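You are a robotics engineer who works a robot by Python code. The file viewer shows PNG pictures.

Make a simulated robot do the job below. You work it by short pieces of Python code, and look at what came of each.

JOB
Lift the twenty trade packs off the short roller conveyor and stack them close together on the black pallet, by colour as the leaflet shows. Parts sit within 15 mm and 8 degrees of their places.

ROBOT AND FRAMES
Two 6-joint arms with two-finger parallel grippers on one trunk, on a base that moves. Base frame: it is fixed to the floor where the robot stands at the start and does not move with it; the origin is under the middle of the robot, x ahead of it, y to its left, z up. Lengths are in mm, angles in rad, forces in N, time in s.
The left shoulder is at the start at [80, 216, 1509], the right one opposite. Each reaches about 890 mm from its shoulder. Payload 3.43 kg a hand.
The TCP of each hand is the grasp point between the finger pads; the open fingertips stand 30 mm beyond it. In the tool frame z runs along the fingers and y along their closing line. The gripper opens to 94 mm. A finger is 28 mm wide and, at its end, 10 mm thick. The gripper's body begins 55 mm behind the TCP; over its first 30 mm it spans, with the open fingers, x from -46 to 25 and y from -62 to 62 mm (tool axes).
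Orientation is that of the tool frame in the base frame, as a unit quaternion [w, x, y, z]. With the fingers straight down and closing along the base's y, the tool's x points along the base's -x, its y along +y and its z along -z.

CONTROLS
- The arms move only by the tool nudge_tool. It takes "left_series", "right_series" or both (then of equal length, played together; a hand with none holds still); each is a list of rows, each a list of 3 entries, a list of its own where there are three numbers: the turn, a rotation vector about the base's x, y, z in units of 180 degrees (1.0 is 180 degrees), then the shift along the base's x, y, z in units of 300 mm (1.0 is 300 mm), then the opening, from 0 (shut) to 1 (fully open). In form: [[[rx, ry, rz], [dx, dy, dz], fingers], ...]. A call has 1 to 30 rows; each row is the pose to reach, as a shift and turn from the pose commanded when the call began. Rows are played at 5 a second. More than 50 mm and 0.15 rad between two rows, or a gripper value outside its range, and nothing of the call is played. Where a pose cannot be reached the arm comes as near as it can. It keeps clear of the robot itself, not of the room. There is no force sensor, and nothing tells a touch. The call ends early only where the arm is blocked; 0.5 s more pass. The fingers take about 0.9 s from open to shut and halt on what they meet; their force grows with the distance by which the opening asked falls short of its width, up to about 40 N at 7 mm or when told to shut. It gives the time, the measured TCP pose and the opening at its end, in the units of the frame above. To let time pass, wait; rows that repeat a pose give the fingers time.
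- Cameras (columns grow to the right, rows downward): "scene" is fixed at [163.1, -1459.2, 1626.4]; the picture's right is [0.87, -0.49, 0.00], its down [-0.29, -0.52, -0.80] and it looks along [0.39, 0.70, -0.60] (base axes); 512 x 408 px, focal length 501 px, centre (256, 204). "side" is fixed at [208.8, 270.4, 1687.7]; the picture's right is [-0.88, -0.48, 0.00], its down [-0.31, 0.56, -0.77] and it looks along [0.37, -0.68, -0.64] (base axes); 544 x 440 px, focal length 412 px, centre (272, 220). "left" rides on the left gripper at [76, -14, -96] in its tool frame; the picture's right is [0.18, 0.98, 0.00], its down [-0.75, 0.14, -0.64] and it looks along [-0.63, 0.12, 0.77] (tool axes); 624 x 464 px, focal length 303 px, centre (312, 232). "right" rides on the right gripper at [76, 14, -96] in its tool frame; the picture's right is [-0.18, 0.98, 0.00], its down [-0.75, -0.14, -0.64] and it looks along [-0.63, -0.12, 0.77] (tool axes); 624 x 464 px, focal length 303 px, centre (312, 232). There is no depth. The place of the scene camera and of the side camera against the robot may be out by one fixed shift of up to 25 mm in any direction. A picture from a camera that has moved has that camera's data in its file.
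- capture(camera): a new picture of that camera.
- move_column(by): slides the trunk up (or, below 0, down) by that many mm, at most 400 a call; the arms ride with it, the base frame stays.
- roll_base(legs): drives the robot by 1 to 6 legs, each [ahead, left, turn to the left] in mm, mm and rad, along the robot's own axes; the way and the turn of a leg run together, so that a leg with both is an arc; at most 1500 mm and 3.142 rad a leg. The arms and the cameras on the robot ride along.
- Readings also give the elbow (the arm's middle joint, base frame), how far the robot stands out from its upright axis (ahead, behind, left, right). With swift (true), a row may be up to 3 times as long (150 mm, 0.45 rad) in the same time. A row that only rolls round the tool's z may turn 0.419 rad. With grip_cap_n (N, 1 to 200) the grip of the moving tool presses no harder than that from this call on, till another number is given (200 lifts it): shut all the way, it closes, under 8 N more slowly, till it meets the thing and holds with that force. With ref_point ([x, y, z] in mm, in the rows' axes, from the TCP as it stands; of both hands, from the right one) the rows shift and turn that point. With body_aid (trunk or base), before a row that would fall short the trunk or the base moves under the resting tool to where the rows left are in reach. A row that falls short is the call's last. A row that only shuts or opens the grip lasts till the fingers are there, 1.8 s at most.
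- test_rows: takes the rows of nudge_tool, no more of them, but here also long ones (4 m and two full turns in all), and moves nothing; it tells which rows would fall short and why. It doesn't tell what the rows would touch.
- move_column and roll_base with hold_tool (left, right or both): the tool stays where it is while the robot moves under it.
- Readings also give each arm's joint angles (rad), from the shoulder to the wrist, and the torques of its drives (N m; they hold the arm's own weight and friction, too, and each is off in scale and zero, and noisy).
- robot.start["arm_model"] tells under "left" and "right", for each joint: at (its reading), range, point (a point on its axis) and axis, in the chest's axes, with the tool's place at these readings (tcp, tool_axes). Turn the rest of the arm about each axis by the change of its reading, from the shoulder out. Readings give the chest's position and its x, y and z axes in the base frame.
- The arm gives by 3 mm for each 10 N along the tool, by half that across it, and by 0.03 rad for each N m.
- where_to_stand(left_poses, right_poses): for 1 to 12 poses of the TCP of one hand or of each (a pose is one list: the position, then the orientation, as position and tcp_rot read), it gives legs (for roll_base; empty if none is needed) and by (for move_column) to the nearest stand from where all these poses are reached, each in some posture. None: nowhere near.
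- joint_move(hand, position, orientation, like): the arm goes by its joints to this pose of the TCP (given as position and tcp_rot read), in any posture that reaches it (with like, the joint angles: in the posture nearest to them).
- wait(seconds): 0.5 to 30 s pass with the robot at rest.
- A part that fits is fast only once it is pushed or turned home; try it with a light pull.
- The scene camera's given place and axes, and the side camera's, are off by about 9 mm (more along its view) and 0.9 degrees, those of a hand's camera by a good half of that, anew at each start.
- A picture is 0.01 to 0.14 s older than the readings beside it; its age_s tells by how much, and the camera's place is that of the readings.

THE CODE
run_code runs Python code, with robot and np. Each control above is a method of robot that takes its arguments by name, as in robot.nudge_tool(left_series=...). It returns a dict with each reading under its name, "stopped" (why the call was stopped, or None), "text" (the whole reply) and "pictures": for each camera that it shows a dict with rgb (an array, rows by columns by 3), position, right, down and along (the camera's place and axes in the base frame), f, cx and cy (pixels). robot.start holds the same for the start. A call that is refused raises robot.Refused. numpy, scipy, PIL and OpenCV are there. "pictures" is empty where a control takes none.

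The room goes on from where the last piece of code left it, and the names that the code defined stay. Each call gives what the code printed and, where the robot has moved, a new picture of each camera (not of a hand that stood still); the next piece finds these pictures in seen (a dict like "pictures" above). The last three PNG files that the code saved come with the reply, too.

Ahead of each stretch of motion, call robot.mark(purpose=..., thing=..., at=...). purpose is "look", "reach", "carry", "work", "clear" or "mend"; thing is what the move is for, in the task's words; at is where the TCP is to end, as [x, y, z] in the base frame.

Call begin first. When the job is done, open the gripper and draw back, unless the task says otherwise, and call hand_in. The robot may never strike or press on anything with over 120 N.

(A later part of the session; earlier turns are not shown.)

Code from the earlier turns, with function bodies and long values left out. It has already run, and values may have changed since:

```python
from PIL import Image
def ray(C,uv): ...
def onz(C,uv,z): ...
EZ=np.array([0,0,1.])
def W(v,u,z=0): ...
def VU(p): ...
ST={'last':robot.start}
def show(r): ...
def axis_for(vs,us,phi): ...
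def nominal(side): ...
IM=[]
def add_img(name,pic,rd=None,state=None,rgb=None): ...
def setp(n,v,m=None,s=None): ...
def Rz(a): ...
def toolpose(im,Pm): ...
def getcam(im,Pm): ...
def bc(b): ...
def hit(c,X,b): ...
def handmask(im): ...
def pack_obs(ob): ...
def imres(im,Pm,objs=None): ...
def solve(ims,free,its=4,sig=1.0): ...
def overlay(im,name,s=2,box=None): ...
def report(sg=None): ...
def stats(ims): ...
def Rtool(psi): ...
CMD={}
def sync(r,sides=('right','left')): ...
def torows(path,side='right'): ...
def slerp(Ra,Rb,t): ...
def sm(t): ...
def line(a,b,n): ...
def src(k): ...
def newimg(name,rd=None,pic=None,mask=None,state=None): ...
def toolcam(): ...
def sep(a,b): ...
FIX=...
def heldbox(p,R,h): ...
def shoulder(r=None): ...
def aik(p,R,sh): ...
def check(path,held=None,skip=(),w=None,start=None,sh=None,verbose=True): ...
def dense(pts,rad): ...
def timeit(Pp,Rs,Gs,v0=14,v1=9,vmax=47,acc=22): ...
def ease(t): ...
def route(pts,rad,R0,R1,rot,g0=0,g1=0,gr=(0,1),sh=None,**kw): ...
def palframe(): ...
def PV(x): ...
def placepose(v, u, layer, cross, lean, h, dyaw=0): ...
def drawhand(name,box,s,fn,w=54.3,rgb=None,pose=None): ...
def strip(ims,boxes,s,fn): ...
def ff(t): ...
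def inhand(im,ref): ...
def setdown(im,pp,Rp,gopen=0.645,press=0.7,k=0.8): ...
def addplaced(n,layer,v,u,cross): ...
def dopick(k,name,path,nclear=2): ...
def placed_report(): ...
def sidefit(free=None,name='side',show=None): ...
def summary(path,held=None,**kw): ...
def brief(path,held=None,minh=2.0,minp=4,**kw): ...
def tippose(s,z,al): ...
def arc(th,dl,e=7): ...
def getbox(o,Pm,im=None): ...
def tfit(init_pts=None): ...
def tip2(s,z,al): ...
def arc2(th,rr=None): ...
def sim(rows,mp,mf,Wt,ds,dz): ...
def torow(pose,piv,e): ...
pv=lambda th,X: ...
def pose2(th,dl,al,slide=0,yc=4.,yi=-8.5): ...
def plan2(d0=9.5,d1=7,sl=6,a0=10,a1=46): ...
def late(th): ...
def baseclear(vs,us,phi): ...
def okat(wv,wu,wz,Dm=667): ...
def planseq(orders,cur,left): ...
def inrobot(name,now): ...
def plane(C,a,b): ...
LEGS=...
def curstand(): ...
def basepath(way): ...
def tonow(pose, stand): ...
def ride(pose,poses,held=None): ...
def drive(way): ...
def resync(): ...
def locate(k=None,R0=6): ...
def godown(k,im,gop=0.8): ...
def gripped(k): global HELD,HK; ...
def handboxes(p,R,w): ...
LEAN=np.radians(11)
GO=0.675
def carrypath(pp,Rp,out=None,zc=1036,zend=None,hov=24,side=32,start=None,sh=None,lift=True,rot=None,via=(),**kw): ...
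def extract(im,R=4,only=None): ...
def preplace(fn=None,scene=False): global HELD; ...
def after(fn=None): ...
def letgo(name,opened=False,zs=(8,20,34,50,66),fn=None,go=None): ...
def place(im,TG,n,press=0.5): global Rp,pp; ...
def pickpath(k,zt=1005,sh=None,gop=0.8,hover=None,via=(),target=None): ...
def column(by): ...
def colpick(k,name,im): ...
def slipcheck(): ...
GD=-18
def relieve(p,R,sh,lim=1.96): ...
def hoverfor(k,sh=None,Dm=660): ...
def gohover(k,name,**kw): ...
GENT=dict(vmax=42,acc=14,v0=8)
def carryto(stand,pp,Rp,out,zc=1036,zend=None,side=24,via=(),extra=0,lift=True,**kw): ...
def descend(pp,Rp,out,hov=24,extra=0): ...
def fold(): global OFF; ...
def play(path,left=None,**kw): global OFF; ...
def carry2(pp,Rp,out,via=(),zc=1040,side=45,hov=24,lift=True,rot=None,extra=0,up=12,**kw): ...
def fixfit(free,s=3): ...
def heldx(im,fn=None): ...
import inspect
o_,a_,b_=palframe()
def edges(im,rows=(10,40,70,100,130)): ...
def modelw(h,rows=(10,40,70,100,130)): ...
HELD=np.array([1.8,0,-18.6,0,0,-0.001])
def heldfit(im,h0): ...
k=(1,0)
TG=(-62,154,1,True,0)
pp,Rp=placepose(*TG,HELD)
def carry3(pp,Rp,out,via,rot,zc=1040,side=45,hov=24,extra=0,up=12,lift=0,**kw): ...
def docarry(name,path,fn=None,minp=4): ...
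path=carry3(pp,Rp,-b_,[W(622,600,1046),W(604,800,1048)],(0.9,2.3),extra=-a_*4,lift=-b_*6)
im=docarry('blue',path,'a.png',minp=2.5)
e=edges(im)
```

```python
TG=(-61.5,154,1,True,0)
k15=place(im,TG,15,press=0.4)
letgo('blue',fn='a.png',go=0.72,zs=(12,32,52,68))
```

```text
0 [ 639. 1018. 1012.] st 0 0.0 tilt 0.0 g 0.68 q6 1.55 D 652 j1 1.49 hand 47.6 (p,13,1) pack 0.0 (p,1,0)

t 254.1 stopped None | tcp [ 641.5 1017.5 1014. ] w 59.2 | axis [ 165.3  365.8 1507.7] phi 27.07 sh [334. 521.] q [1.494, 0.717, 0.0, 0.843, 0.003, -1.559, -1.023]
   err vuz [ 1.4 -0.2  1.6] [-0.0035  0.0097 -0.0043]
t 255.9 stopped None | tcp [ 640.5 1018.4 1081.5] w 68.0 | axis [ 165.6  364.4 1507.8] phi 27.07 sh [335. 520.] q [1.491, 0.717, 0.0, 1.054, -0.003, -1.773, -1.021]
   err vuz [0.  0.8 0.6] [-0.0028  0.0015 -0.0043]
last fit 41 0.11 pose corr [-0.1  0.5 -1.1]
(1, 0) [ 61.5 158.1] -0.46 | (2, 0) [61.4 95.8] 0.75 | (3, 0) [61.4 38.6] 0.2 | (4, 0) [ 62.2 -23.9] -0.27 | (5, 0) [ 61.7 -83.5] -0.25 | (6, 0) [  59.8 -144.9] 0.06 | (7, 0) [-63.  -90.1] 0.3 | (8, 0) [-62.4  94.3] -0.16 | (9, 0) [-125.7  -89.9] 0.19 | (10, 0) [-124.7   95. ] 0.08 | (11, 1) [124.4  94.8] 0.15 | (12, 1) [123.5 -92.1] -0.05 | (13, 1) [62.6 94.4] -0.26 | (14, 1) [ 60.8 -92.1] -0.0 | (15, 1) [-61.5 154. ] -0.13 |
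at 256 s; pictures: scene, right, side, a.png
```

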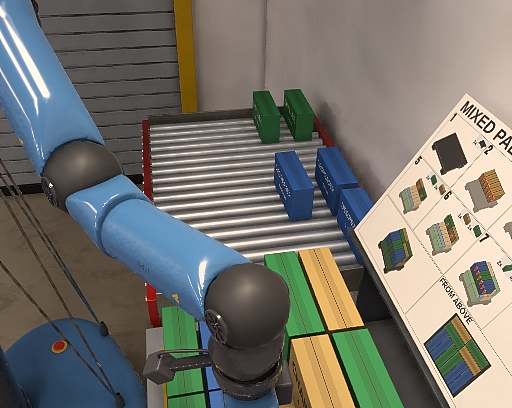

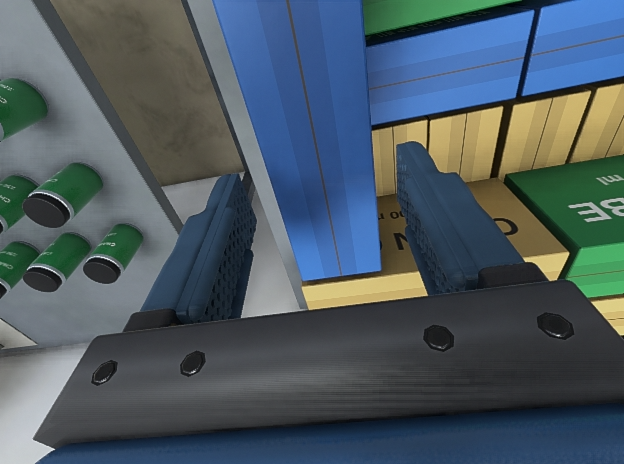

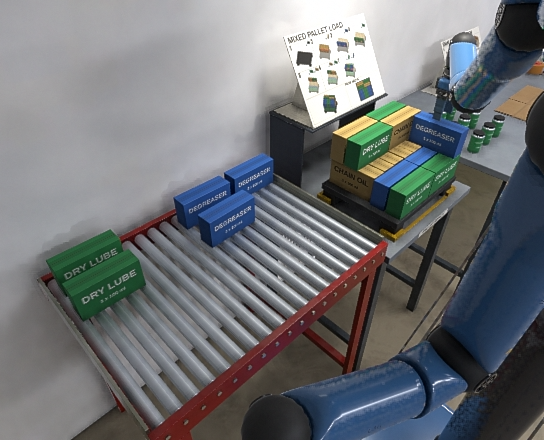

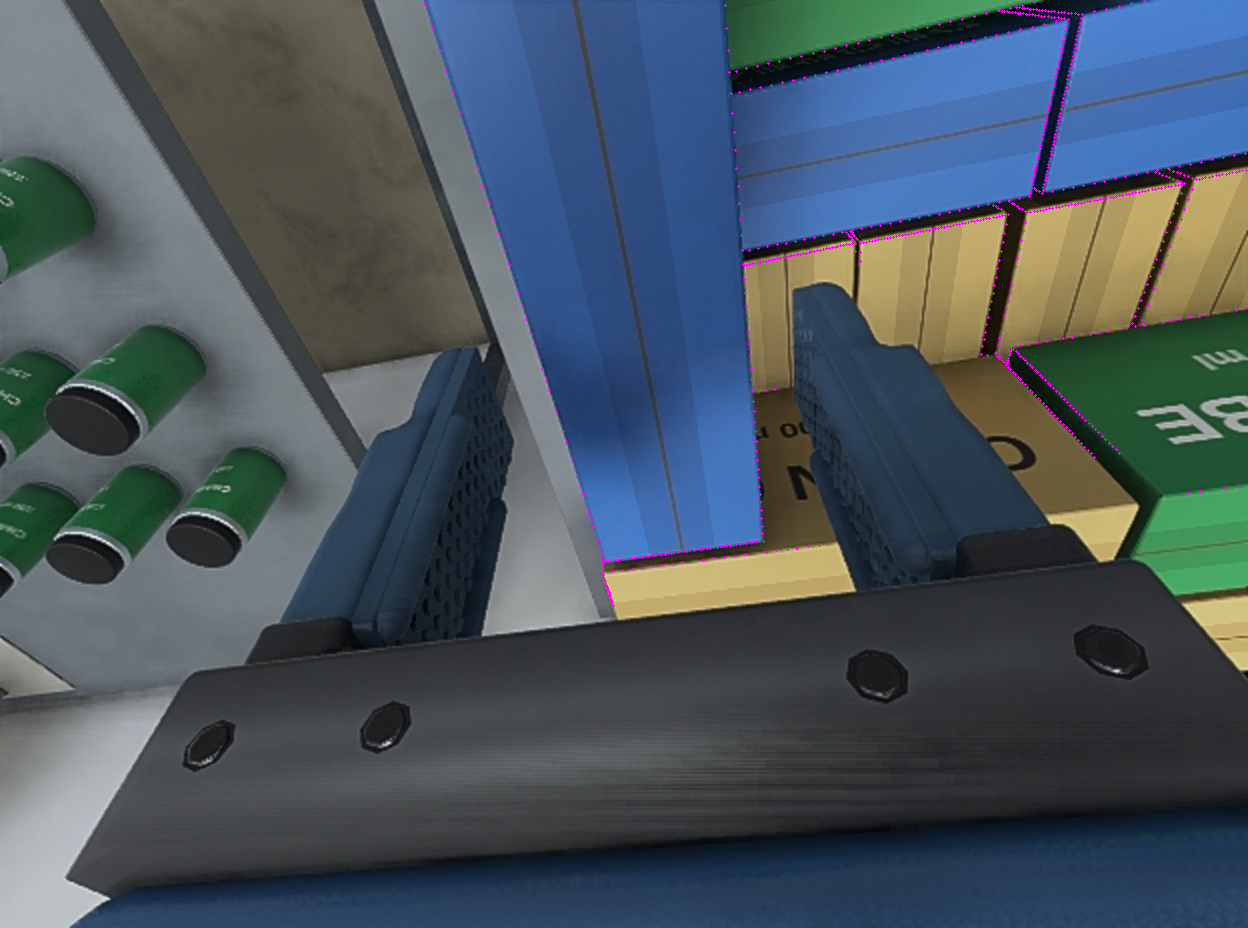

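```python
k=(3,1);print(VU(src(k)[0]).round(1),hoverfor(k))
path=pickpath(k,hover=hoverfor(k),via=[W(685,680,1090)]);summary(path);brief(path)
```

```text
[898.5 260.8 920.6] 175.9223155872412
0 [ 644.  994. 1084.] st 24 0.02 tilt 0.3 g 0.72 q6 1.83 D 608 j1 1.46 hand 23.3 (p,15,1)
1 [ 647.  968. 1088.] st 27 0.13 tilt 0.3 g 0.72 q6 1.89 D 588 j1 1.43 hand 26.6 (p,15,1)
2 [ 651.  942. 1090.] st 26 0.13 tilt 0.3 g 0.74 q6 1.94 D 569 j1 1.40 hand 29.7 (p,15,1)
3 [ 654.  913. 1092.] st 29 0.13 tilt 1.9 g 0.75 q6 1.96 D 543 j1 1.36 hand 32.8 (p,15,1)
4 [ 659.  878. 1092.] st 36 0.13 tilt 5.1 g 0.77 q6 1.96 D 511 j1 1.31 hand 41.9 (p,13,1)
5 [ 666.  831. 1092.] st 47 0.13 tilt 7.6 g 0.78 q6 1.96 D 477 j1 1.23 hand 43.3 (p,14,1)
6 [ 674.  785. 1091.] st 47 0.12 tilt 9.1 g 0.79 q6 1.96 D 453 j1 1.13 hand 41.3 (p,14,1)
7 [ 685.  739. 1090.] st 47 0.11 tilt 9.9 g 0.8 q6 1.96 D 435 j1 1.03 hand 38.4 (p,14,1)
8 [ 698.  694. 1090.] st 47 0.1 tilt 10.2 g 0.8 q6 1.96 D 426 j1 0.92 hand 37.4 (p,14,1)
9 [ 713.  649. 1089.] st 47 0.09 tilt 10.2 g 0.8 q6 1.96 D 423 j1 0.80 hand 36.2 (p,14,1)
10 [ 729.  605. 1088.] st 47 0.08 tilt 9.8 g 0.8 q6 1.96 D 429 j1 0.68 hand 42.4 (p,14,1)
11 [ 747.  561. 1087.] st 47 0.08 tilt 9.1 g 0.8 q6 1.96 D 441 j1 0.57 hand 111.2 leaflet
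12 [ 767.  518. 1086.] st 47 0.07 tilt 7.9 g 0.8 q6 1.96 D 460 j1 0.47 hand 154.5 leaflet
13 [ 789.  476. 1084.] st 47 0.07 tilt 6.0 g 0.8 q6 1.96 D 487 j1 0.38 hand 134.5 leaflet
14 [ 810.  434. 1083.] st 47 0.07 tilt 3.1 g 0.8 q6 1.96 D 521 j1 0.29 hand 227.1 stop
15 [ 832.  392. 1082.] st 47 0.07 tilt 0.0 g 0.8 q6 1.94 D 559 j1 0.22 hand 210.1 stop
16 [ 853.  350. 1081.] st 47 0.05 tilt 0.0 g 0.8 q6 1.87 D 589 j1 0.16 hand 209.0 stop
17 [ 874.  308. 1080.] st 47 0.04 tilt 0.0 g 0.8 q6 1.78 D 621 j1 0.10 hand 208.4 stop
18 [ 891.  275. 1079.] st 37 0.03 tilt 0.0 g 0.8 q6 1.68 D 648 j1 0.06 hand 228.9 conv
19 [ 899.  261. 1079.] st 16 0.0 tilt 0.0 g 0.8 q6 1.62 D 660 j1 0.04 hand 228.5 conv

rows 20 Dmax 660.0 j1 0.04 1.46 tiltmax 10.2 hand [23, 26, 29, 32, 41, 43, 41, 38, 37, 36, 42, 99, 99, 99, 99, 99, 99, 99, 99, 99]
at 256 s; pictures: scene, side
```

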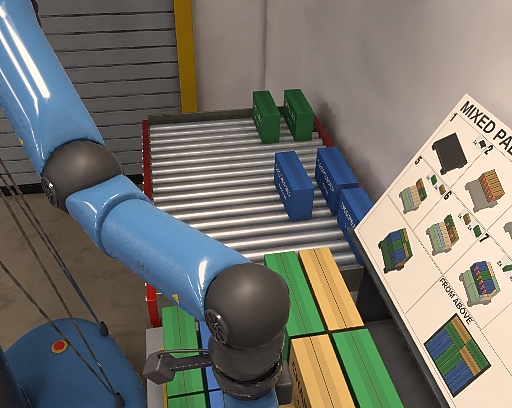

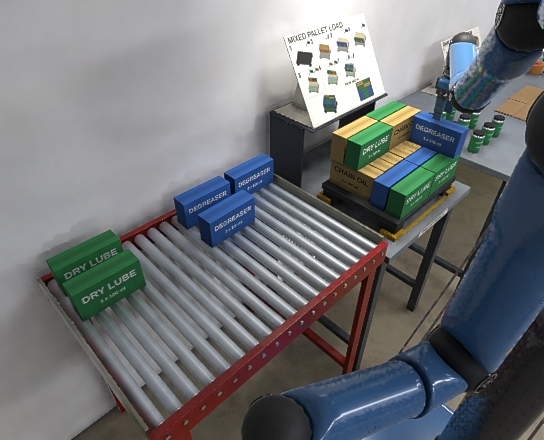

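```python
im=gohover(k,'blue',via=[W(685,680,1090)])
up_=colpick(k,'blue',im)
TG=(-61.5,91.3,1,True,LEAN);pp,Rp=placepose(*TG,HELD)
robot.mark(purpose='carry',thing='blue trade pack',at=pp.tolist())
column(up_);slipcheck()
path=carry2(pp,Rp,-b_,via=[W(630,570,1052),W(606,740,1050)],side=45,lift=False,extra=-a_*4,rot=(0,1.2));summary(path,HELD);summary([(pp,Rp,GO)],HELD,start=(pp,Rp,0))
```

```text
hover 175.9223155872412
rows 20 Dmax 660.0 j1 0.04 1.46 tiltmax 10.2 hand [23, 26, 29, 32, 41, 43, 41, 38, 37, 36, 42, 99, 99, 99, 99, 99, 99, 99, 99, 99]
t 260.7 stopped None | tcp [ 898.2  258.9 1080. ] w 75.1 | axis [ 165.8  364.2 1507.8] phi 27.07 sh [335. 520.] q [0.04, 0.866, 0.0, 0.768, 0.002, -1.634, -1.171]
   err vuz [-0.3 -1.9  1.5] [ 0.0044  0.0007 -0.0006]
pose corr [-0.8 -0.3  0.3] fit 127 0.15 0.97 pack moved [-0.6 -0.4  0. ]
to go [   1.2    1.3 -177.7]
t 263.4 stopped None | tcp [896.8 259.5 902.9] w 75.1 | axis [ 165.4  364.2 1330.2] phi 27.07 sh [334. 520.] q [0.04, 0.867, 0.0, 0.771, 0.002, -1.635, -1.169]
left [ 1.1  0.9 -0.3]
t 264.7 stopped None | tcp [897.1 260.1 902.1] w 58.9 | axis [ 165.5  364.2 1330.2] phi 27.07 sh [335. 520.] q [0.04, 0.867, 0.0, 0.77, 0.003, -1.634, -1.171]
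   err vuz [-1.4 -0.1  0.8] [ 0.0072  0.0002 -0.0006]
held [ 9.0900e-01 -2.2400e-01 -1.5974e+01  2.0000e-03  1.0000e-03 -0.0000e+00] pose corr [-0.3 -0.   0.4]
HELD [  0.938   0.    -17.106   0.      0.     -0.   ] lateral -1.1
t 267.4 stopped None | tcp [ 898.2  258.6 1079.7] w 58.9 | axis [ 165.4  362.9 1506.9] phi 27.07 sh [334. 518.] q [0.04, 0.862, 0.0, 0.784, 0.003, -1.642, -1.171]
slip so far -1.4 [  0.91  -0.22 -17.42   0.     0.    -0.  ]
0 [ 890.  270. 1078.] st 13 0.03 tilt 0.2 g 0.0 q6 1.68 D 648 j1 0.05 hand 228.2 conv pack 78.6 (s,(4,1))
1 [ 873.  289. 1077.] st 26 0.06 tilt 0.7 g 0.0 q6 1.76 D 626 j1 0.07 hand 226.2 conv pack 77.1 (s,(4,1))
2 [ 848.  318. 1074.] st 38 0.11 tilt 1.5 g 0.0 q6 1.84 D 595 j1 0.09 hand 223.1 conv pack 89.6 (s,(4,1))
3 [ 821.  349. 1071.] st 41 0.13 tilt 2.5 g 0.0 q6 1.90 D 563 j1 0.12 hand 219.7 conv pack 104.4 (s,(4,1))
4 [ 796.  378. 1069.] st 39 0.14 tilt 3.5 g 0.0 q6 1.95 D 533 j1 0.15 hand 215.6 stop pack 157.4 stop
5 [ 773.  404. 1067.] st 35 0.13 tilt 5.0 g 0.0 q6 1.96 D 503 j1 0.18 hand 213.0 conv pack 152.9 stop
6 [ 751.  430. 1064.] st 34 0.14 tilt 6.7 g 0.0 q6 1.96 D 476 j1 0.22 hand 209.0 stop pack 146.4 stop
7 [ 730.  455. 1062.] st 33 0.14 tilt 8.0 g 0.0 q6 1.96 D 453 j1 0.26 hand 202.6 stop pack 139.8 stop
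8 [ 711.  480. 1060.] st 31 0.14 tilt 8.9 g 0.0 q6 1.96 D 434 j1 0.30 hand 196.2 stop pack 134.1 stop
9 [ 694.  504. 1058.] st 30 0.14 tilt 9.7 g 0.0 q6 1.96 D 420 j1 0.35 hand 190.1 stop pack 113.0 (p,6,0)
10 [ 677.  528. 1057.] st 29 0.14 tilt 10.4 g 0.0 q6 1.96 D 408 j1 0.41 hand 184.3 stop pack 108.4 (p,6,0)
11 [ 662.  553. 1055.] st 29 0.14 tilt 10.9 g 0.0 q6 1.96 D 399 j1 0.47 hand 178.3 stop pack 74.5 (p,7,0)
12 [ 647.  580. 1054.] st 31 0.14 tilt 11.5 g 0.0 q6 1.96 D 392 j1 0.55 hand 174.1 stop pack 55.0 (p,9,0)
13 [ 632.  614. 1052.] st 38 0.07 tilt 11.5 g 0.0 q6 1.96 D 389 j1 0.66 hand 84.2 (p,14,1) pack 24.2 (p,14,1)
14 [ 619.  653. 1051.] st 41 0.03 tilt 11.1 g 0.0 q6 1.96 D 393 j1 0.80 hand 82.9 (p,14,1) pack 14.4 (p,14,1)
15 [ 613.  693. 1051.] st 40 0.01 tilt 11.0 g 0.0 q6 1.94 D 401 j1 0.92 hand 74.0 (p,14,1) pack 25.0 (p,14,1)
16 [ 611.  734. 1050.] st 41 0.0 tilt 11.0 g 0.0 q6 1.92 D 415 j1 1.04 hand 72.7 (p,14,1) pack 29.6 (p,14,1)
17 [ 611.  774. 1050.] st 41 0.0 tilt 11.0 g 0.0 q6 1.90 D 435 j1 1.14 hand 73.5 (p,14,1) pack 30.5 (p,14,1)
18 [ 614.  815. 1051.] st 41 0.0 tilt 11.0 g 0.0 q6 1.87 D 458 j1 1.22 hand 70.8 (p,14,1) pack 27.8 (p,14,1)
19 [ 619.  856. 1051.] st 41 0.0 tilt 11.0 g 0.0 q6 1.84 D 485 j1 1.28 hand 66.4 (p,14,1) pack 23.4 (p,14,1)
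20 [ 625.  894. 1048.] st 39 0.0 tilt 11.0 g 0.0 q6 1.79 D 514 j1 1.33 hand 51.6 (p,15,1) pack 17.6 (p,14,1)
21 [ 631.  920. 1043.] st 27 0.0 tilt 11.0 g 0.0 q6 1.75 D 537 j1 1.36 hand 25.8 (p,15,1) pack 13.5 (p,13,1)
22 [ 634.  933. 1039.] st 14 0.0 tilt 11.0 g 0.0 q6 1.72 D 549 j1 1.37 hand 13.0 (p,15,1) pack 10.0 (p,13,1)

0 [ 638.  939. 1016.] st 0 0.0 tilt 11.0 g 0.68 q6 1.64 D 567 j1 1.37 hand 4.2 (p,15,1) pack 0.0 (p,3,0)
at 267 s; pictures: scene, right, side
```

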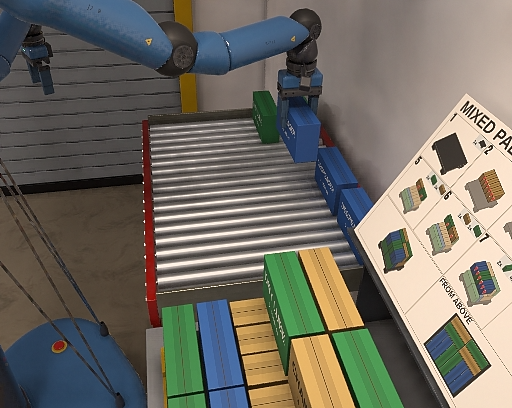

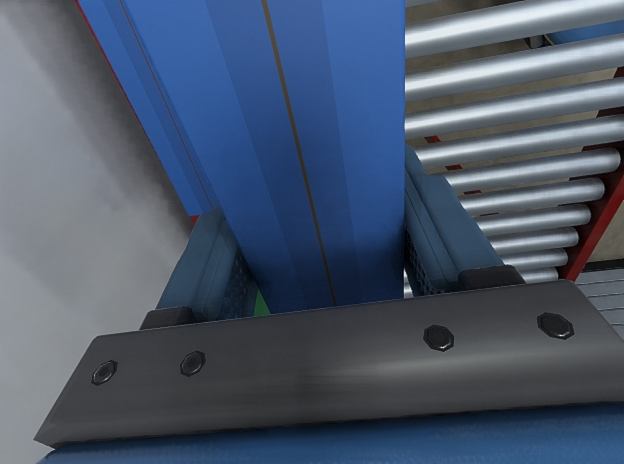

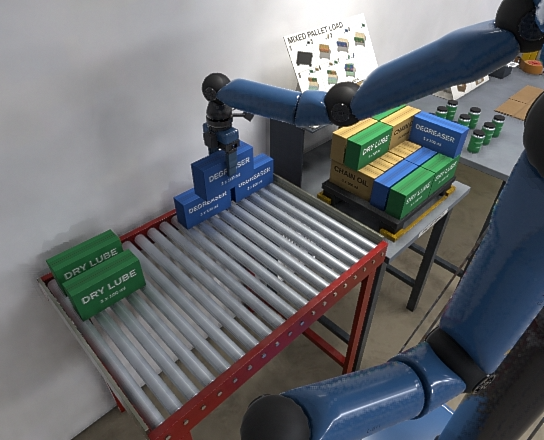

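```python
path=carry2(pp,Rp,-b_,via=[W(624,565,1050),W(604,740,1050)],side=45,lift=False,extra=-a_*4,rot=(0,1.2))
im=docarry('blue',path,'a.png');heldx(im);e=edges(im);print((e[:,1]-e[:,0]).mean(),HELD)
```

```text
rows 23 Dmax 648.0 j1 0.05 1.37 tiltmax 11.5 hand [99, 99, 99, 99, 99, 99, 99, 99, 99, 99, 99, 99, 99, 99, 81, 74, 75, 75, 71, 66, 51, 25, 13] pack [78, 77, 90, 99, 99, 99, 99, 99, 99, 99, 99, 78, 57, 25, 19, 28, 32, 32, 28, 23, 17, 13, 10]
t 272.5 stopped None | tcp [ 634.3  932.6 1039.4] w 58.9 | axis [ 165.1  365.3 1505.8] phi 27.07 sh [334. 521.] q [1.372, 0.365, 0.0, 1.513, -0.112, -1.723, -0.927]
   err vuz [ 0.  -0.1 -0. ] [ 0.0026  0.0069 -0.0006]
slip 0.1 held [ 9.0900e-01 -2.1200e-01 -1.5888e+01  6.0000e-03  2.0000e-03 -1.0000e-03] pose corr [ 0.8  1.1 -0.9] fit 88 0.09 1.0
(1, 0) [ 61.5 158.1] -0.46 | (2, 0) [61.4 95.8] 0.75 | (3, 0) [61.4 38.6] 0.2 | (4, 0) [ 62.2 -24.1] -0.32 | (5, 0) [ 61.7 -83.7] -0.3 | (6, 0) [  59.8 -144.9] 0.06 | (7, 0) [-63.1 -90.1] 0.29 | (8, 0) [-62.4  94.3] -0.14 | (9, 0) [-125.7  -89.9] 0.19 | (10, 0) [-124.7   95. ] 0.08 | (11, 1) [124.4  94.8] 0.15 | (12, 1) [123.5 -92.1] -0.05 | (13, 1) [62.6 94.4] -0.26 | (14, 1) [ 60.8 -92.1] -0.0 | (15, 1) [-61.5 154.8] 0.09 | 
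held by fixed cameras [  1.3  -0.5 -17.4] +- 0.5 assumed [  0.9   0.  -17. ]
249.24779467658203 [ 9.37898920e-01  0.00000000e+00 -1.70199578e+01  0.00000000e+00
  0.00000000e+00 -1.16639222e-03]
at 273 s; pictures: scene, right, side, a.png
```

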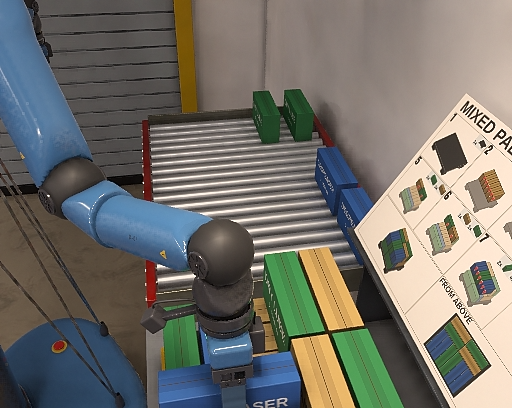

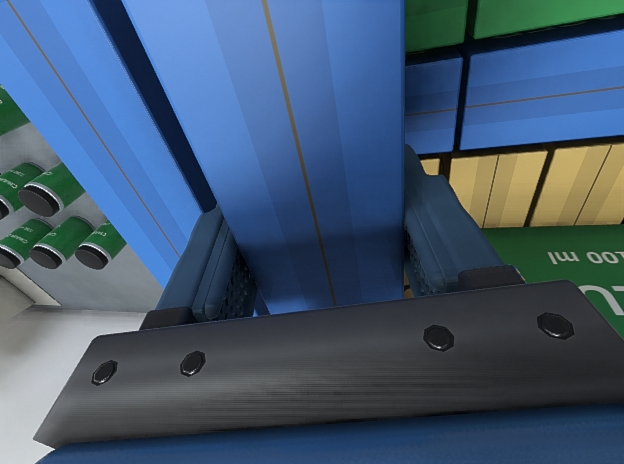

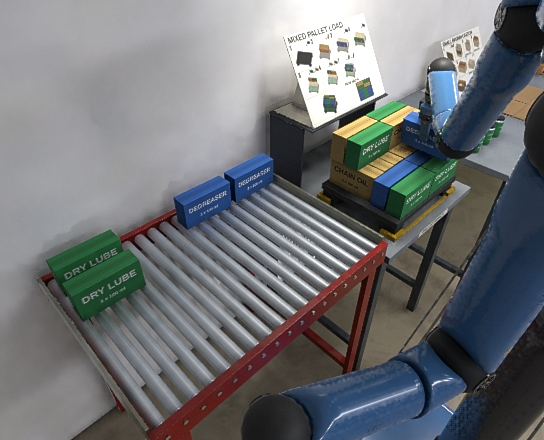

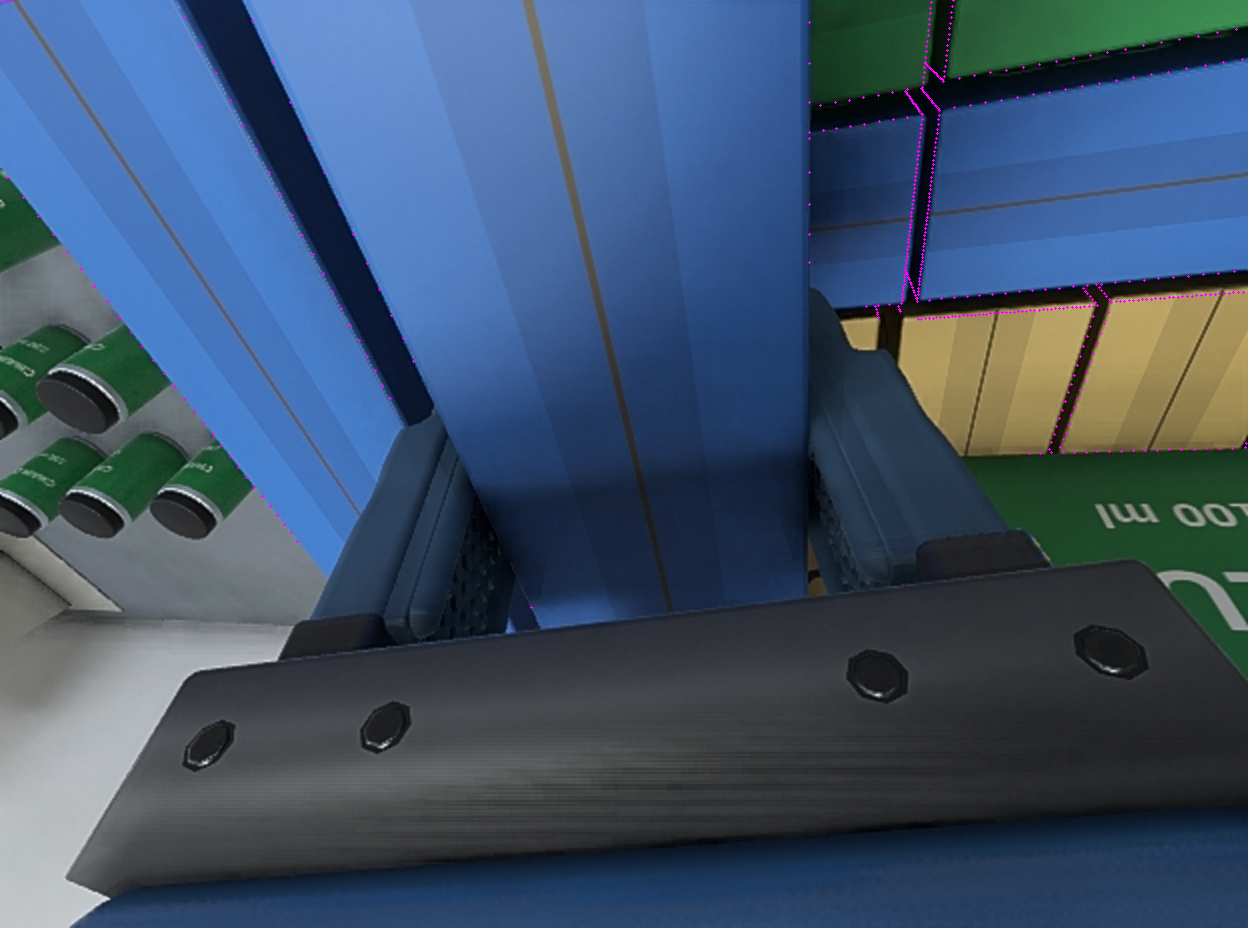

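```python
TG=(-61.5,91.5,1,True,LEAN)
k16=place(im,TG,16,press=0.2)
letgo('blue',fn='a.png')
```

```text
0 [ 638.  939. 1016.] st 0 0.0 tilt 11.0 g 0.68 q6 1.64 D 566 j1 1.37 hand 4.8 (p,15,1) pack 0.0 (p,3,0)

t 273.5 stopped None | tcp [ 638.   938.8 1017. ] w 58.9 | axis [ 165.1  365.3 1505.8] phi 27.07 sh [334. 521.] q [1.368, 0.377, 0.0, 1.424, -0.122, -1.648, -0.92]
   err vuz [-0.3 -0.5  0.5] [ 0.0002 -0.0008  0.0006]
t 275.5 stopped None | tcp [ 635.7  938.6 1084.3] w 63.0 | axis [ 165.5  363.9 1504.8] phi 27.07 sh [335. 520.] q [1.372, 0.415, 0.0, 1.578, -0.122, -1.838, -0.946]
   err vuz [-2.5 -0.5  1.6] [-0.0009  0.0052  0.0032]
last fit 31 0.14 pose corr [ 0.6  0.9 -0.8]
(1, 0) [ 61.5 158.1] -0.46 | (2, 0) [61.4 95.8] 0.75 | (3, 0) [61.4 38.6] 0.2 | (4, 0) [ 62.2 -24.3] -0.36 | (5, 0) [ 61.7 -83.9] -0.34 | (6, 0) [  59.8 -144.9] 0.06 | (7, 0) [-63.4 -90.1] 0.27 | (8, 0) [-62.6  94.3] -0.1 | (9, 0) [-125.7  -89.9] 0.19 | (10, 0) [-124.7   95. ] 0.08 | (11, 1) [124.4  94.8] 0.15 | (12, 1) [123.5 -92.1] -0.05 | (13, 1) [62.9 94.4] -0.2 | (14, 1) [ 60.8 -92.1] -0.0 | (15, 1) [-61.5 155. ] 0.07 | (16, 1) [-61.5  92. ] 0.1 |
at 275 s; pictures: scene, right, side, a.png
```

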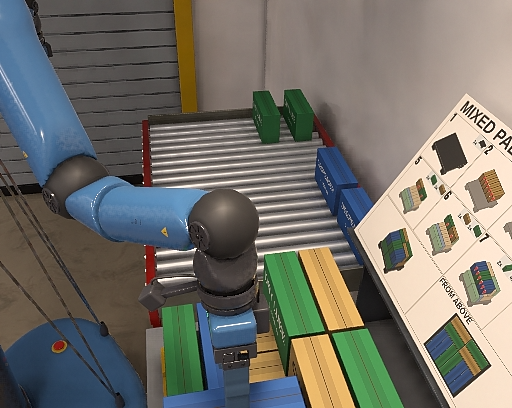

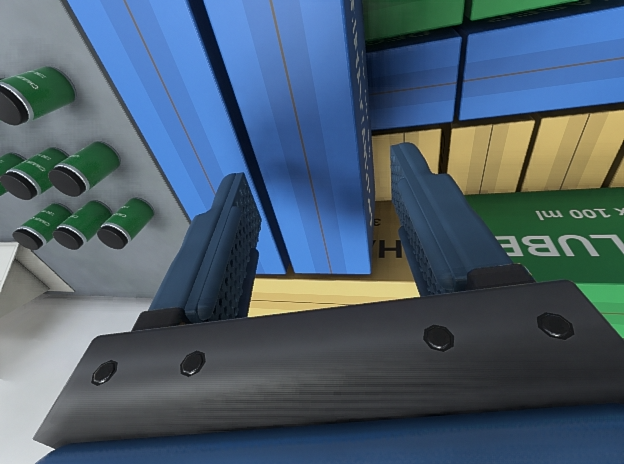

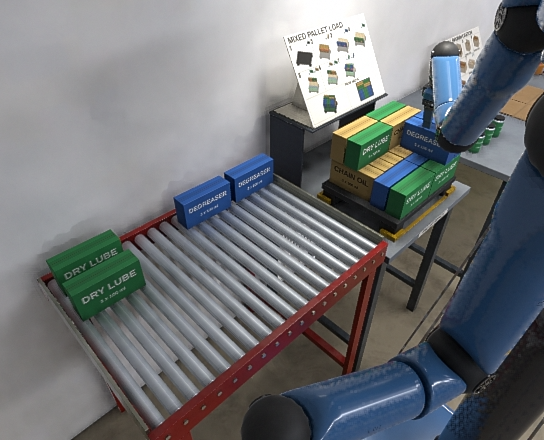

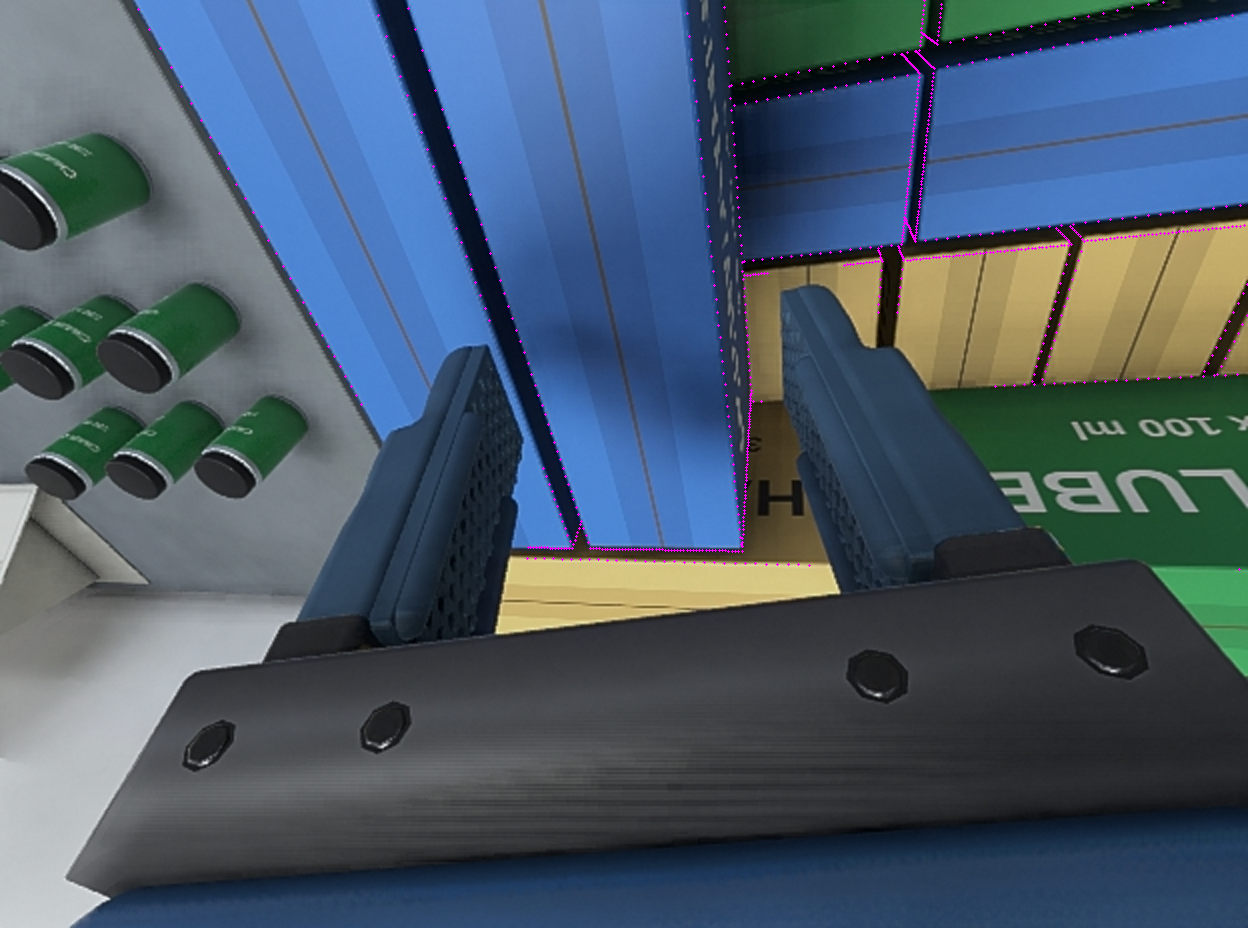

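```python
for k_,b in FIX.items(): print(k_,VU(b[0]).round(),np.round(b[2]),np.round(VU(b[1][:,0]),2))
for k_ in [(4,3),(3,3),(4,0),(4,1)]: print(k_,VU(src(k_)[0]).round(1),np.degrees(src(k_)[1]).round(1))
for s_ in [(465,180,40),(465,280,27),(470,230,33),(480,250,30),(490,250,27),(500,250,27)]:
    c1,h1=axis_for(*s_);lh=VU(c1+Rz(h1)@[310,460,0])
    print(s_,'clear',np.round(baseclear(*s_)),'left',lh[:2].round(),[round(np.hypot(*(VU(src(k_)[0])[:2]-s_[:2]))) for k_ in [(4,3),(3,3),(4,0),(4,1)]])
```

```text
shelf [ 995.  870. 1020.] [100. 242.  22.] [ 1. -0.  0.]
panel [1000.  650.  890.] [ 85.  15. 130.] [ 1. -0.  0.]
leaflet [ 980.  865. 1167.] [ 12. 225. 155.] [ 0.87 -0.   -0.5 ]
conv [800. 160. 790.] [300. 415.  30.] [ 1. -0.  0.]
stop [800. 560. 810.] [300.   8.  32.] [ 1. -0.  0.]
(4, 3) [1014.3 -136.1  920.6] -0.6
(3, 3) [ 906.4 -138.8  920.6] -0.2
(4, 0) [1019.9  457.8  920.6] 0.5
(4, 1) [1016.3  255.4  920.6] -0.7
(465, 180, 40) clear 79.0 left [ 207. -485.] [634, 545, 621, 556]
(465, 280, 27) clear 75.0 left [ 364. -426.] [689, 608, 583, 552]
(470, 230, 33) clear 72.0 left [ 295. -462.] [656, 571, 595, 547]
(480, 250, 30) clear 61.0 left [ 342. -450.] [659, 577, 579, 536]
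(490, 250, 27) clear 37.0 left [ 389. -456.] [651, 570, 569, 526]
(500, 250, 27) clear 29.0 left [ 399. -456.] [643, 562, 560, 516]
at 275 s; pictures: none, as the robot has not moved
```

```python
for ph in (27,30,33,36,40):
    print(ph,[(u_,int(baseclear(468,u_,ph))) for u_ in (160,180,200,220,240,260,280,300)])
res=[]
for SF in [(468,185,40),(468,195,36),(470,200,33),(470,200,30)]:
    for mid in [None]+[(v_,u_,p_) for v_ in (335,360,385) for u_ in (330,370,400) for p_ in (27,31)]:
        way=[SF] if mid is None else [mid,SF]
        legs,poses,cl=basepath(way);res.append((SF,mid,round(cl.min()),round(sum(np.hypot(l[0],l[1]) for l in legs))))
for SF in sorted(set(r_[0] for r_ in res)):
    print(SF,[r_[1:] for r_ in res if r_[0]==SF and r_[1] is None],sorted([r_[1:] for r_ in res if r_[0]==SF and r_[1]],key=lambda x:-x[1])[:3])
print(baseclear(*curstand()))
```

```text
27 [(160, 6), (180, 14), (200, 24), (220, 35), (240, 47), (260, 60), (280, 72), (300, 85)]
30 [(160, 19), (180, 31), (200, 41), (220, 52), (240, 63), (260, 76), (280, 89), (300, 96)]
33 [(160, 33), (180, 44), (200, 56), (220, 67), (240, 79), (260, 92), (280, 105), (300, 94)]
36 [(160, 46), (180, 58), (200, 71), (220, 83), (240, 95), (260, 108), (280, 112), (300, 93)]
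40 [(160, 63), (180, 76), (200, 89), (220, 102), (240, 116), (260, 128), (280, 109), (300, 91)]
(468, 185, 40) [(None, 29, 311)] [((335, 330, 27), 41, 335), ((335, 330, 31), 41, 339), ((335, 370, 27), 41, 326)]
(468, 195, 36) [(None, 30, 317)] [((335, 330, 27), 41, 344), ((335, 330, 31), 41, 348), ((335, 370, 27), 41, 334)]
(470, 200, 30) [(None, 31, 336)] [((335, 330, 27), 40, 365), ((335, 330, 31), 40, 369), ((335, 370, 27), 40, 355)]
(470, 200, 33) [(None, 30, 324)] [((335, 330, 27), 41, 353), ((335, 330, 31), 41, 357), ((335, 370, 27), 41, 343)]
38.835470505276966
at 275 s; pictures: none, as the robot has not moved
```

```python
SF=(472,200,33)
for way in ([SF],[(350,400,28),SF],[(365,400,29),SF]):
    legs,poses,cl=basepath(way);print(np.round(legs,2).tolist(),cl.round().astype(int).tolist())
print(LEGS.round())
k=(4,3);c2,h2=axis_for(*SF);shF=(c2+Rz(h2)@[79.7,-215.5,0]+EZ*1507,h2)
hv=hoverfor(k,shF);print('hover',hv)
path=pickpath(k,hover=hv,target=SF,via=[W(690,680,1100)]);summary(path);print(robot.test_rows(right_series=torows(path))['text'])
legs,poses,cl=basepath([SF]);print(ride(path[-1],poses))
top,dy=src(k)
print(aik(top+EZ*(GD+hv),Rtool(dy-np.pi/2),shF))
```

```text
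[[256.74, 199.65, 0.1]] [33, 30, 32, 40, 50, 65, 83, 102, 119, 96, 74, 53]
[[65.46, 97.53, 0.02], [187.89, 103.49, 0.09]] [40, 39, 42, 43, 46, 48, 52, 54, 58, 63, 69, 74, 77, 81, 88, 95, 105, 115, 126, 115, 100, 84, 68, 53]
[[75.8, 88.48, 0.03], [179.72, 110.78, 0.07]] [38, 37, 38, 39, 41, 42, 44, 46, 50, 54, 59, 64, 68, 74, 82, 91, 101, 112, 124, 113, 98, 82, 68, 53]
[[ 505.  485.]
 [ 505.  502.]
 [ 505.  520.]
 [ 520.  485.]
 [ 520.  502.]
 [ 520.  520.]
 [ 535.  485.]
 [ 535.  502.]
 [ 535.  520.]
 [ 550.  485.]
 [ 550.  502.]
 [ 550.  520.]
 [ 565.  485.]
 [ 565.  502.]
 [ 565.  520.]
 [ 580.  485.]
 [ 580.  502.]
 [ 580.  520.]
 [ 595.  485.]
 [ 595.  502.]
 [ 595.  520.]
 [ 610.  485.]
 [ 610.  502.]
 [ 610.  520.]
 [ 625.  485.]
 [ 625.  502.]
 [ 625.  520.]
 [ 640.  485.]
 [ 640.  502.]
 [ 640.  520.]
 [ 655.  485.]
 [ 655.  502.]
 [ 655.  520.]
 [ 670.  485.]
 [ 670.  502.]
 [ 670.  520.]
 [ 685.  485.]
 [ 685.  502.]
 [ 685.  520.]
 [ 700.  485.]
 [ 700.  502.]
 [ 700.  520.]
 [ 715.  485.]
 [ 715.  502.]
 [ 715.  520.]
 [ 730.  485.]
 [ 730.  502.]
 [ 730.  520.]
 [ 745.  485.]
 [ 745.  502.]
 [ 745.  520.]
 [ 760.  485.]
 [ 760.  502.]
 [ 760.  520.]
 [ 775.  485.]
 [ 775.  502.]
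 [ 775.  520.]
 [ 790.  485.]
 [ 790.  502.]
 [ 790.  520.]
 [ 503. -215.]
 [ 503. -195.]
 [ 503. -175.]
 [ 518. -215.]
 [ 518. -195.]
 [ 518. -175.]
 [ 533. -215.]
 [ 533. -195.]
 [ 533. -175.]
 [ 548. -215.]
 [ 548. -195.]
 [ 548. -175.]
 [ 563. -215.]
 [ 563. -195.]
 [ 563. -175.]
 [ 578. -215.]
 [ 578. -195.]
 [ 578. -175.]
 [ 593. -215.]
 [ 593. -195.]
 [ 593. -175.]
 [ 608. -215.]
 [ 608. -195.]
 [ 608. -175.]
 [ 623. -215.]
 [ 623. -195.]
 [ 623. -175.]
 [ 638. -215.]
 [ 638. -195.]
 [ 638. -175.]
 [ 653. -215.]
 [ 653. -195.]
 [ 653. -175.]
 [ 668. -215.]
 [ 668. -195.]
 [ 668. -175.]
 [ 683. -215.]
 [ 683. -195.]
 [ 683. -175.]
 [ 698. -215.]
 [ 698. -195.]
 [ 698. -175.]
 [ 713. -215.]
 [ 713. -195.]
 [ 713. -175.]
 [ 728. -215.]
 [ 728. -195.]
 [ 728. -175.]
 [ 743. -215.]
 [ 743. -195.]
 [ 743. -175.]
 [ 758. -215.]
 [ 758. -195.]
 [ 758. -175.]
 [ 773. -215.]
 [ 773. -195.]
 [ 773. -175.]
 [ 788. -215.]
 [ 788. -195.]
 [ 788. -175.]
 [ 525.  600.]
 [ 525.  621.]
 [ 525.  642.]
 [ 540.  600.]
 [ 540.  621.]
 [ 540.  642.]
 [ 555.  600.]
 [ 555.  621.]
 [ 555.  642.]
 [ 570.  600.]
 [ 570.  621.]
 [ 570.  642.]
 [ 585.  600.]
 [ 585.  621.]
 [ 585.  642.]
 [ 600.  600.]
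 [ 600.  621.]
 [ 600.  642.]
 [ 615.  600.]
 [ 615.  621.]
 [ 615.  642.]
 [ 630.  600.]
 [ 630.  621.]
 [ 630.  642.]
 [ 645.  600.]
 [ 645.  621.]
 [ 645.  642.]
 [ 660.  600.]
 [ 660.  621.]
 [ 660.  642.]
 [ 675.  600.]
 [ 675.  621.]
 [ 675.  642.]
 [ 690.  600.]
 [ 690.  621.]
 [ 690.  642.]
 [ 705.  600.]
 [ 705.  621.]
 [ 705.  642.]
 [ 720.  600.]
 [ 720.  621.]
 [ 720.  642.]
 [ 735.  600.]
 [ 735.  621.]
 [ 735.  642.]
 [ 750.  600.]
 [ 750.  621.]
 [ 750.  642.]
 [ 765.  600.]
 [ 765.  621.]
 [ 765.  642.]
 [ 780.  600.]
 [ 780.  621.]
 [ 780.  642.]
 [ 795.  600.]
 [ 795.  621.]
 [ 795.  642.]
 [ 810.  600.]
 [ 810.  621.]
 [ 810.  642.]]
hover 230.39616109112308
0 [ 642.  915. 1086.] st 24 0.02 tilt 10.9 g 0.68 q6 1.87 D 519 j1 1.33 hand 30.1 (p,16,1)
1 [ 648.  887. 1090.] st 29 0.13 tilt 10.1 g 0.68 q6 1.92 D 502 j1 1.29 hand 35.3 (p,16,1)
2 [ 653.  860. 1093.] st 28 0.13 tilt 9.2 g 0.71 q6 1.96 D 488 j1 1.25 hand 40.5 (p,16,1)
3 [ 659.  831. 1095.] st 30 0.13 tilt 10.2 g 0.74 q6 1.96 D 467 j1 1.20 hand 48.0 (p,16,1)
4 [ 666.  798. 1097.] st 34 0.13 tilt 11.3 g 0.76 q6 1.96 D 447 j1 1.13 hand 53.2 (p,14,1)
5 [ 675.  758. 1098.] st 40 0.13 tilt 12.2 g 0.78 q6 1.96 D 428 j1 1.05 hand 50.5 (p,14,1)
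6 [ 688.  714. 1100.] st 47 0.13 tilt 12.9 g 0.8 q6 1.96 D 414 j1 0.94 hand 49.1 (p,14,1)
7 [ 704.  669. 1102.] st 47 0.11 tilt 13.5 g 0.8 q6 1.96 D 407 j1 0.83 hand 49.9 (p,14,1)
8 [ 722.  625. 1105.] st 47 0.09 tilt 13.8 g 0.8 q6 1.96 D 407 j1 0.72 hand 53.7 (p,14,1)
9 [ 741.  582. 1108.] st 47 0.08 tilt 13.9 g 0.8 q6 1.96 D 413 j1 0.61 hand 110.2 shelf
10 [ 760.  539. 1111.] st 47 0.07 tilt 13.6 g 0.8 q6 1.96 D 426 j1 0.50 hand 120.1 leaflet
11 [ 781.  497. 1114.] st 47 0.06 tilt 12.9 g 0.8 q6 1.96 D 445 j1 0.41 hand 181.3 leaflet
12 [ 802.  455. 1117.] st 47 0.06 tilt 11.7 g 0.8 q6 1.96 D 470 j1 0.32 hand 239.5 stop
13 [ 823.  413. 1120.] st 47 0.06 tilt 9.6 g 0.8 q6 1.96 D 501 j1 0.25 hand 259.9 conv
14 [ 844.  371. 1123.] st 47 0.07 tilt 6.1 g 0.8 q6 1.96 D 539 j1 0.18 hand 265.2 conv
15 [ 864.  331. 1126.] st 45 0.11 tilt 0.6 g 0.8 q6 1.96 D 588 j1 0.13 hand 272.0 conv
16 [ 885.  289. 1129.] st 47 0.04 tilt 0.2 g 0.8 q6 1.87 D 621 j1 0.07 hand 277.5 conv
17 [ 901.  256. 1132.] st 37 0.03 tilt 0.0 g 0.8 q6 1.78 D 647 j1 0.04 hand 280.6 conv
18 [ 909.  241. 1133.] st 16 0.0 tilt 0.0 g 0.8 q6 1.72 D 659 j1 0.02 hand 282.4 conv

every row is in reach
(283, 'conv')
{'q6': np.float64(1.7115149814349613), 'D': np.float64(660.0), 'j1': np.float64(0.021052468621192144), 'e': array([0.97004057, 0.24294299, 0.        ])}
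at 275 s; pictures: scene, side
```

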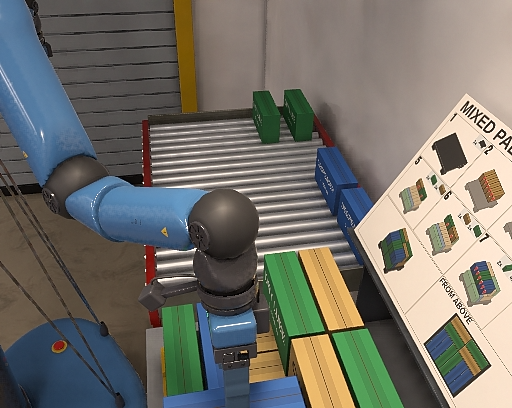

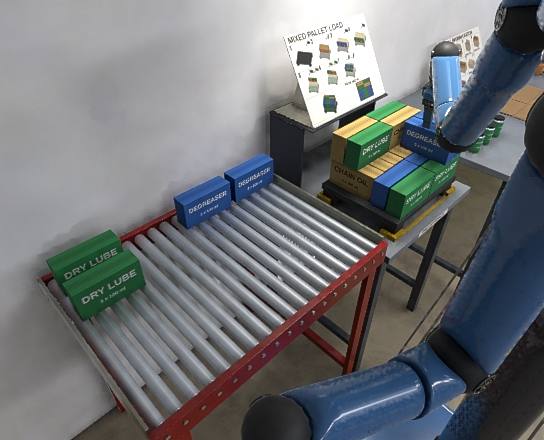

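```python
print(ST['last']['text'][-900:])
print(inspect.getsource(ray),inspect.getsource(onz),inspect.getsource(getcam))
a1=seen['scene']['rgb'];a2=seen['side']['rgb']
Image.fromarray(a1[130:408,0:200]).resize((800,1112),Image.LANCZOS).save('a.png')
Image.fromarray(a2[140:440,300:544]).resize((976,1200),Image.LANCZOS).save('b.png')
print([(i_['id'],i_['name']) for i_ in IM if i_['name'] in('scene','side')])
```

```text
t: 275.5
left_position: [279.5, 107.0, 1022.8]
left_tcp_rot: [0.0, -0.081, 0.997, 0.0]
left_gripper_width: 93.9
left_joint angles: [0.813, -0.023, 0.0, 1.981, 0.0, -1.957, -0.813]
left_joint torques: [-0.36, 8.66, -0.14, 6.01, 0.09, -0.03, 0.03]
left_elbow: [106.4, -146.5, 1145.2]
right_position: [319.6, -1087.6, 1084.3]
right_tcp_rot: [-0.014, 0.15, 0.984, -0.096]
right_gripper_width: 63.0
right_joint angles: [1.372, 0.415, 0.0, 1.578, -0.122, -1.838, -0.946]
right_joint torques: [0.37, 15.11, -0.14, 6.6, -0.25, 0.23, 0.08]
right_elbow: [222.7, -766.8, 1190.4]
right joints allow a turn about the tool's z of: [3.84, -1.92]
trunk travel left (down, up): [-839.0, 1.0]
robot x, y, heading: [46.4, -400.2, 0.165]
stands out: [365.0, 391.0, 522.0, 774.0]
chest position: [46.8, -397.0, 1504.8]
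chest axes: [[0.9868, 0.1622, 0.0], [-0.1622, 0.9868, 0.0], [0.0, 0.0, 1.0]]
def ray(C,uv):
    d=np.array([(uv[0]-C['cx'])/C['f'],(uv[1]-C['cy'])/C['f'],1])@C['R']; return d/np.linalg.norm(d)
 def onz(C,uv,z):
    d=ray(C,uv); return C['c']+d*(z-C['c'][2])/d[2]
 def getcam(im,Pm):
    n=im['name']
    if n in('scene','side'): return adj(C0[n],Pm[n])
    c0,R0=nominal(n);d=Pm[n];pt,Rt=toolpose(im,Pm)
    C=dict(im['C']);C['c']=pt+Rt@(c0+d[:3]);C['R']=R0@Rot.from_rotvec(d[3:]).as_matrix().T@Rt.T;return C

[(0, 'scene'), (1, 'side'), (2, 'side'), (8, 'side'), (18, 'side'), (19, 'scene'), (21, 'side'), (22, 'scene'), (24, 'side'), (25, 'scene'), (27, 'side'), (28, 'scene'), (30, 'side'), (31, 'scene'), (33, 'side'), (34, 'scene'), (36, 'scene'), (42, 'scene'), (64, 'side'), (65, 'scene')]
at 275 s; pictures: a.png, b.png
```

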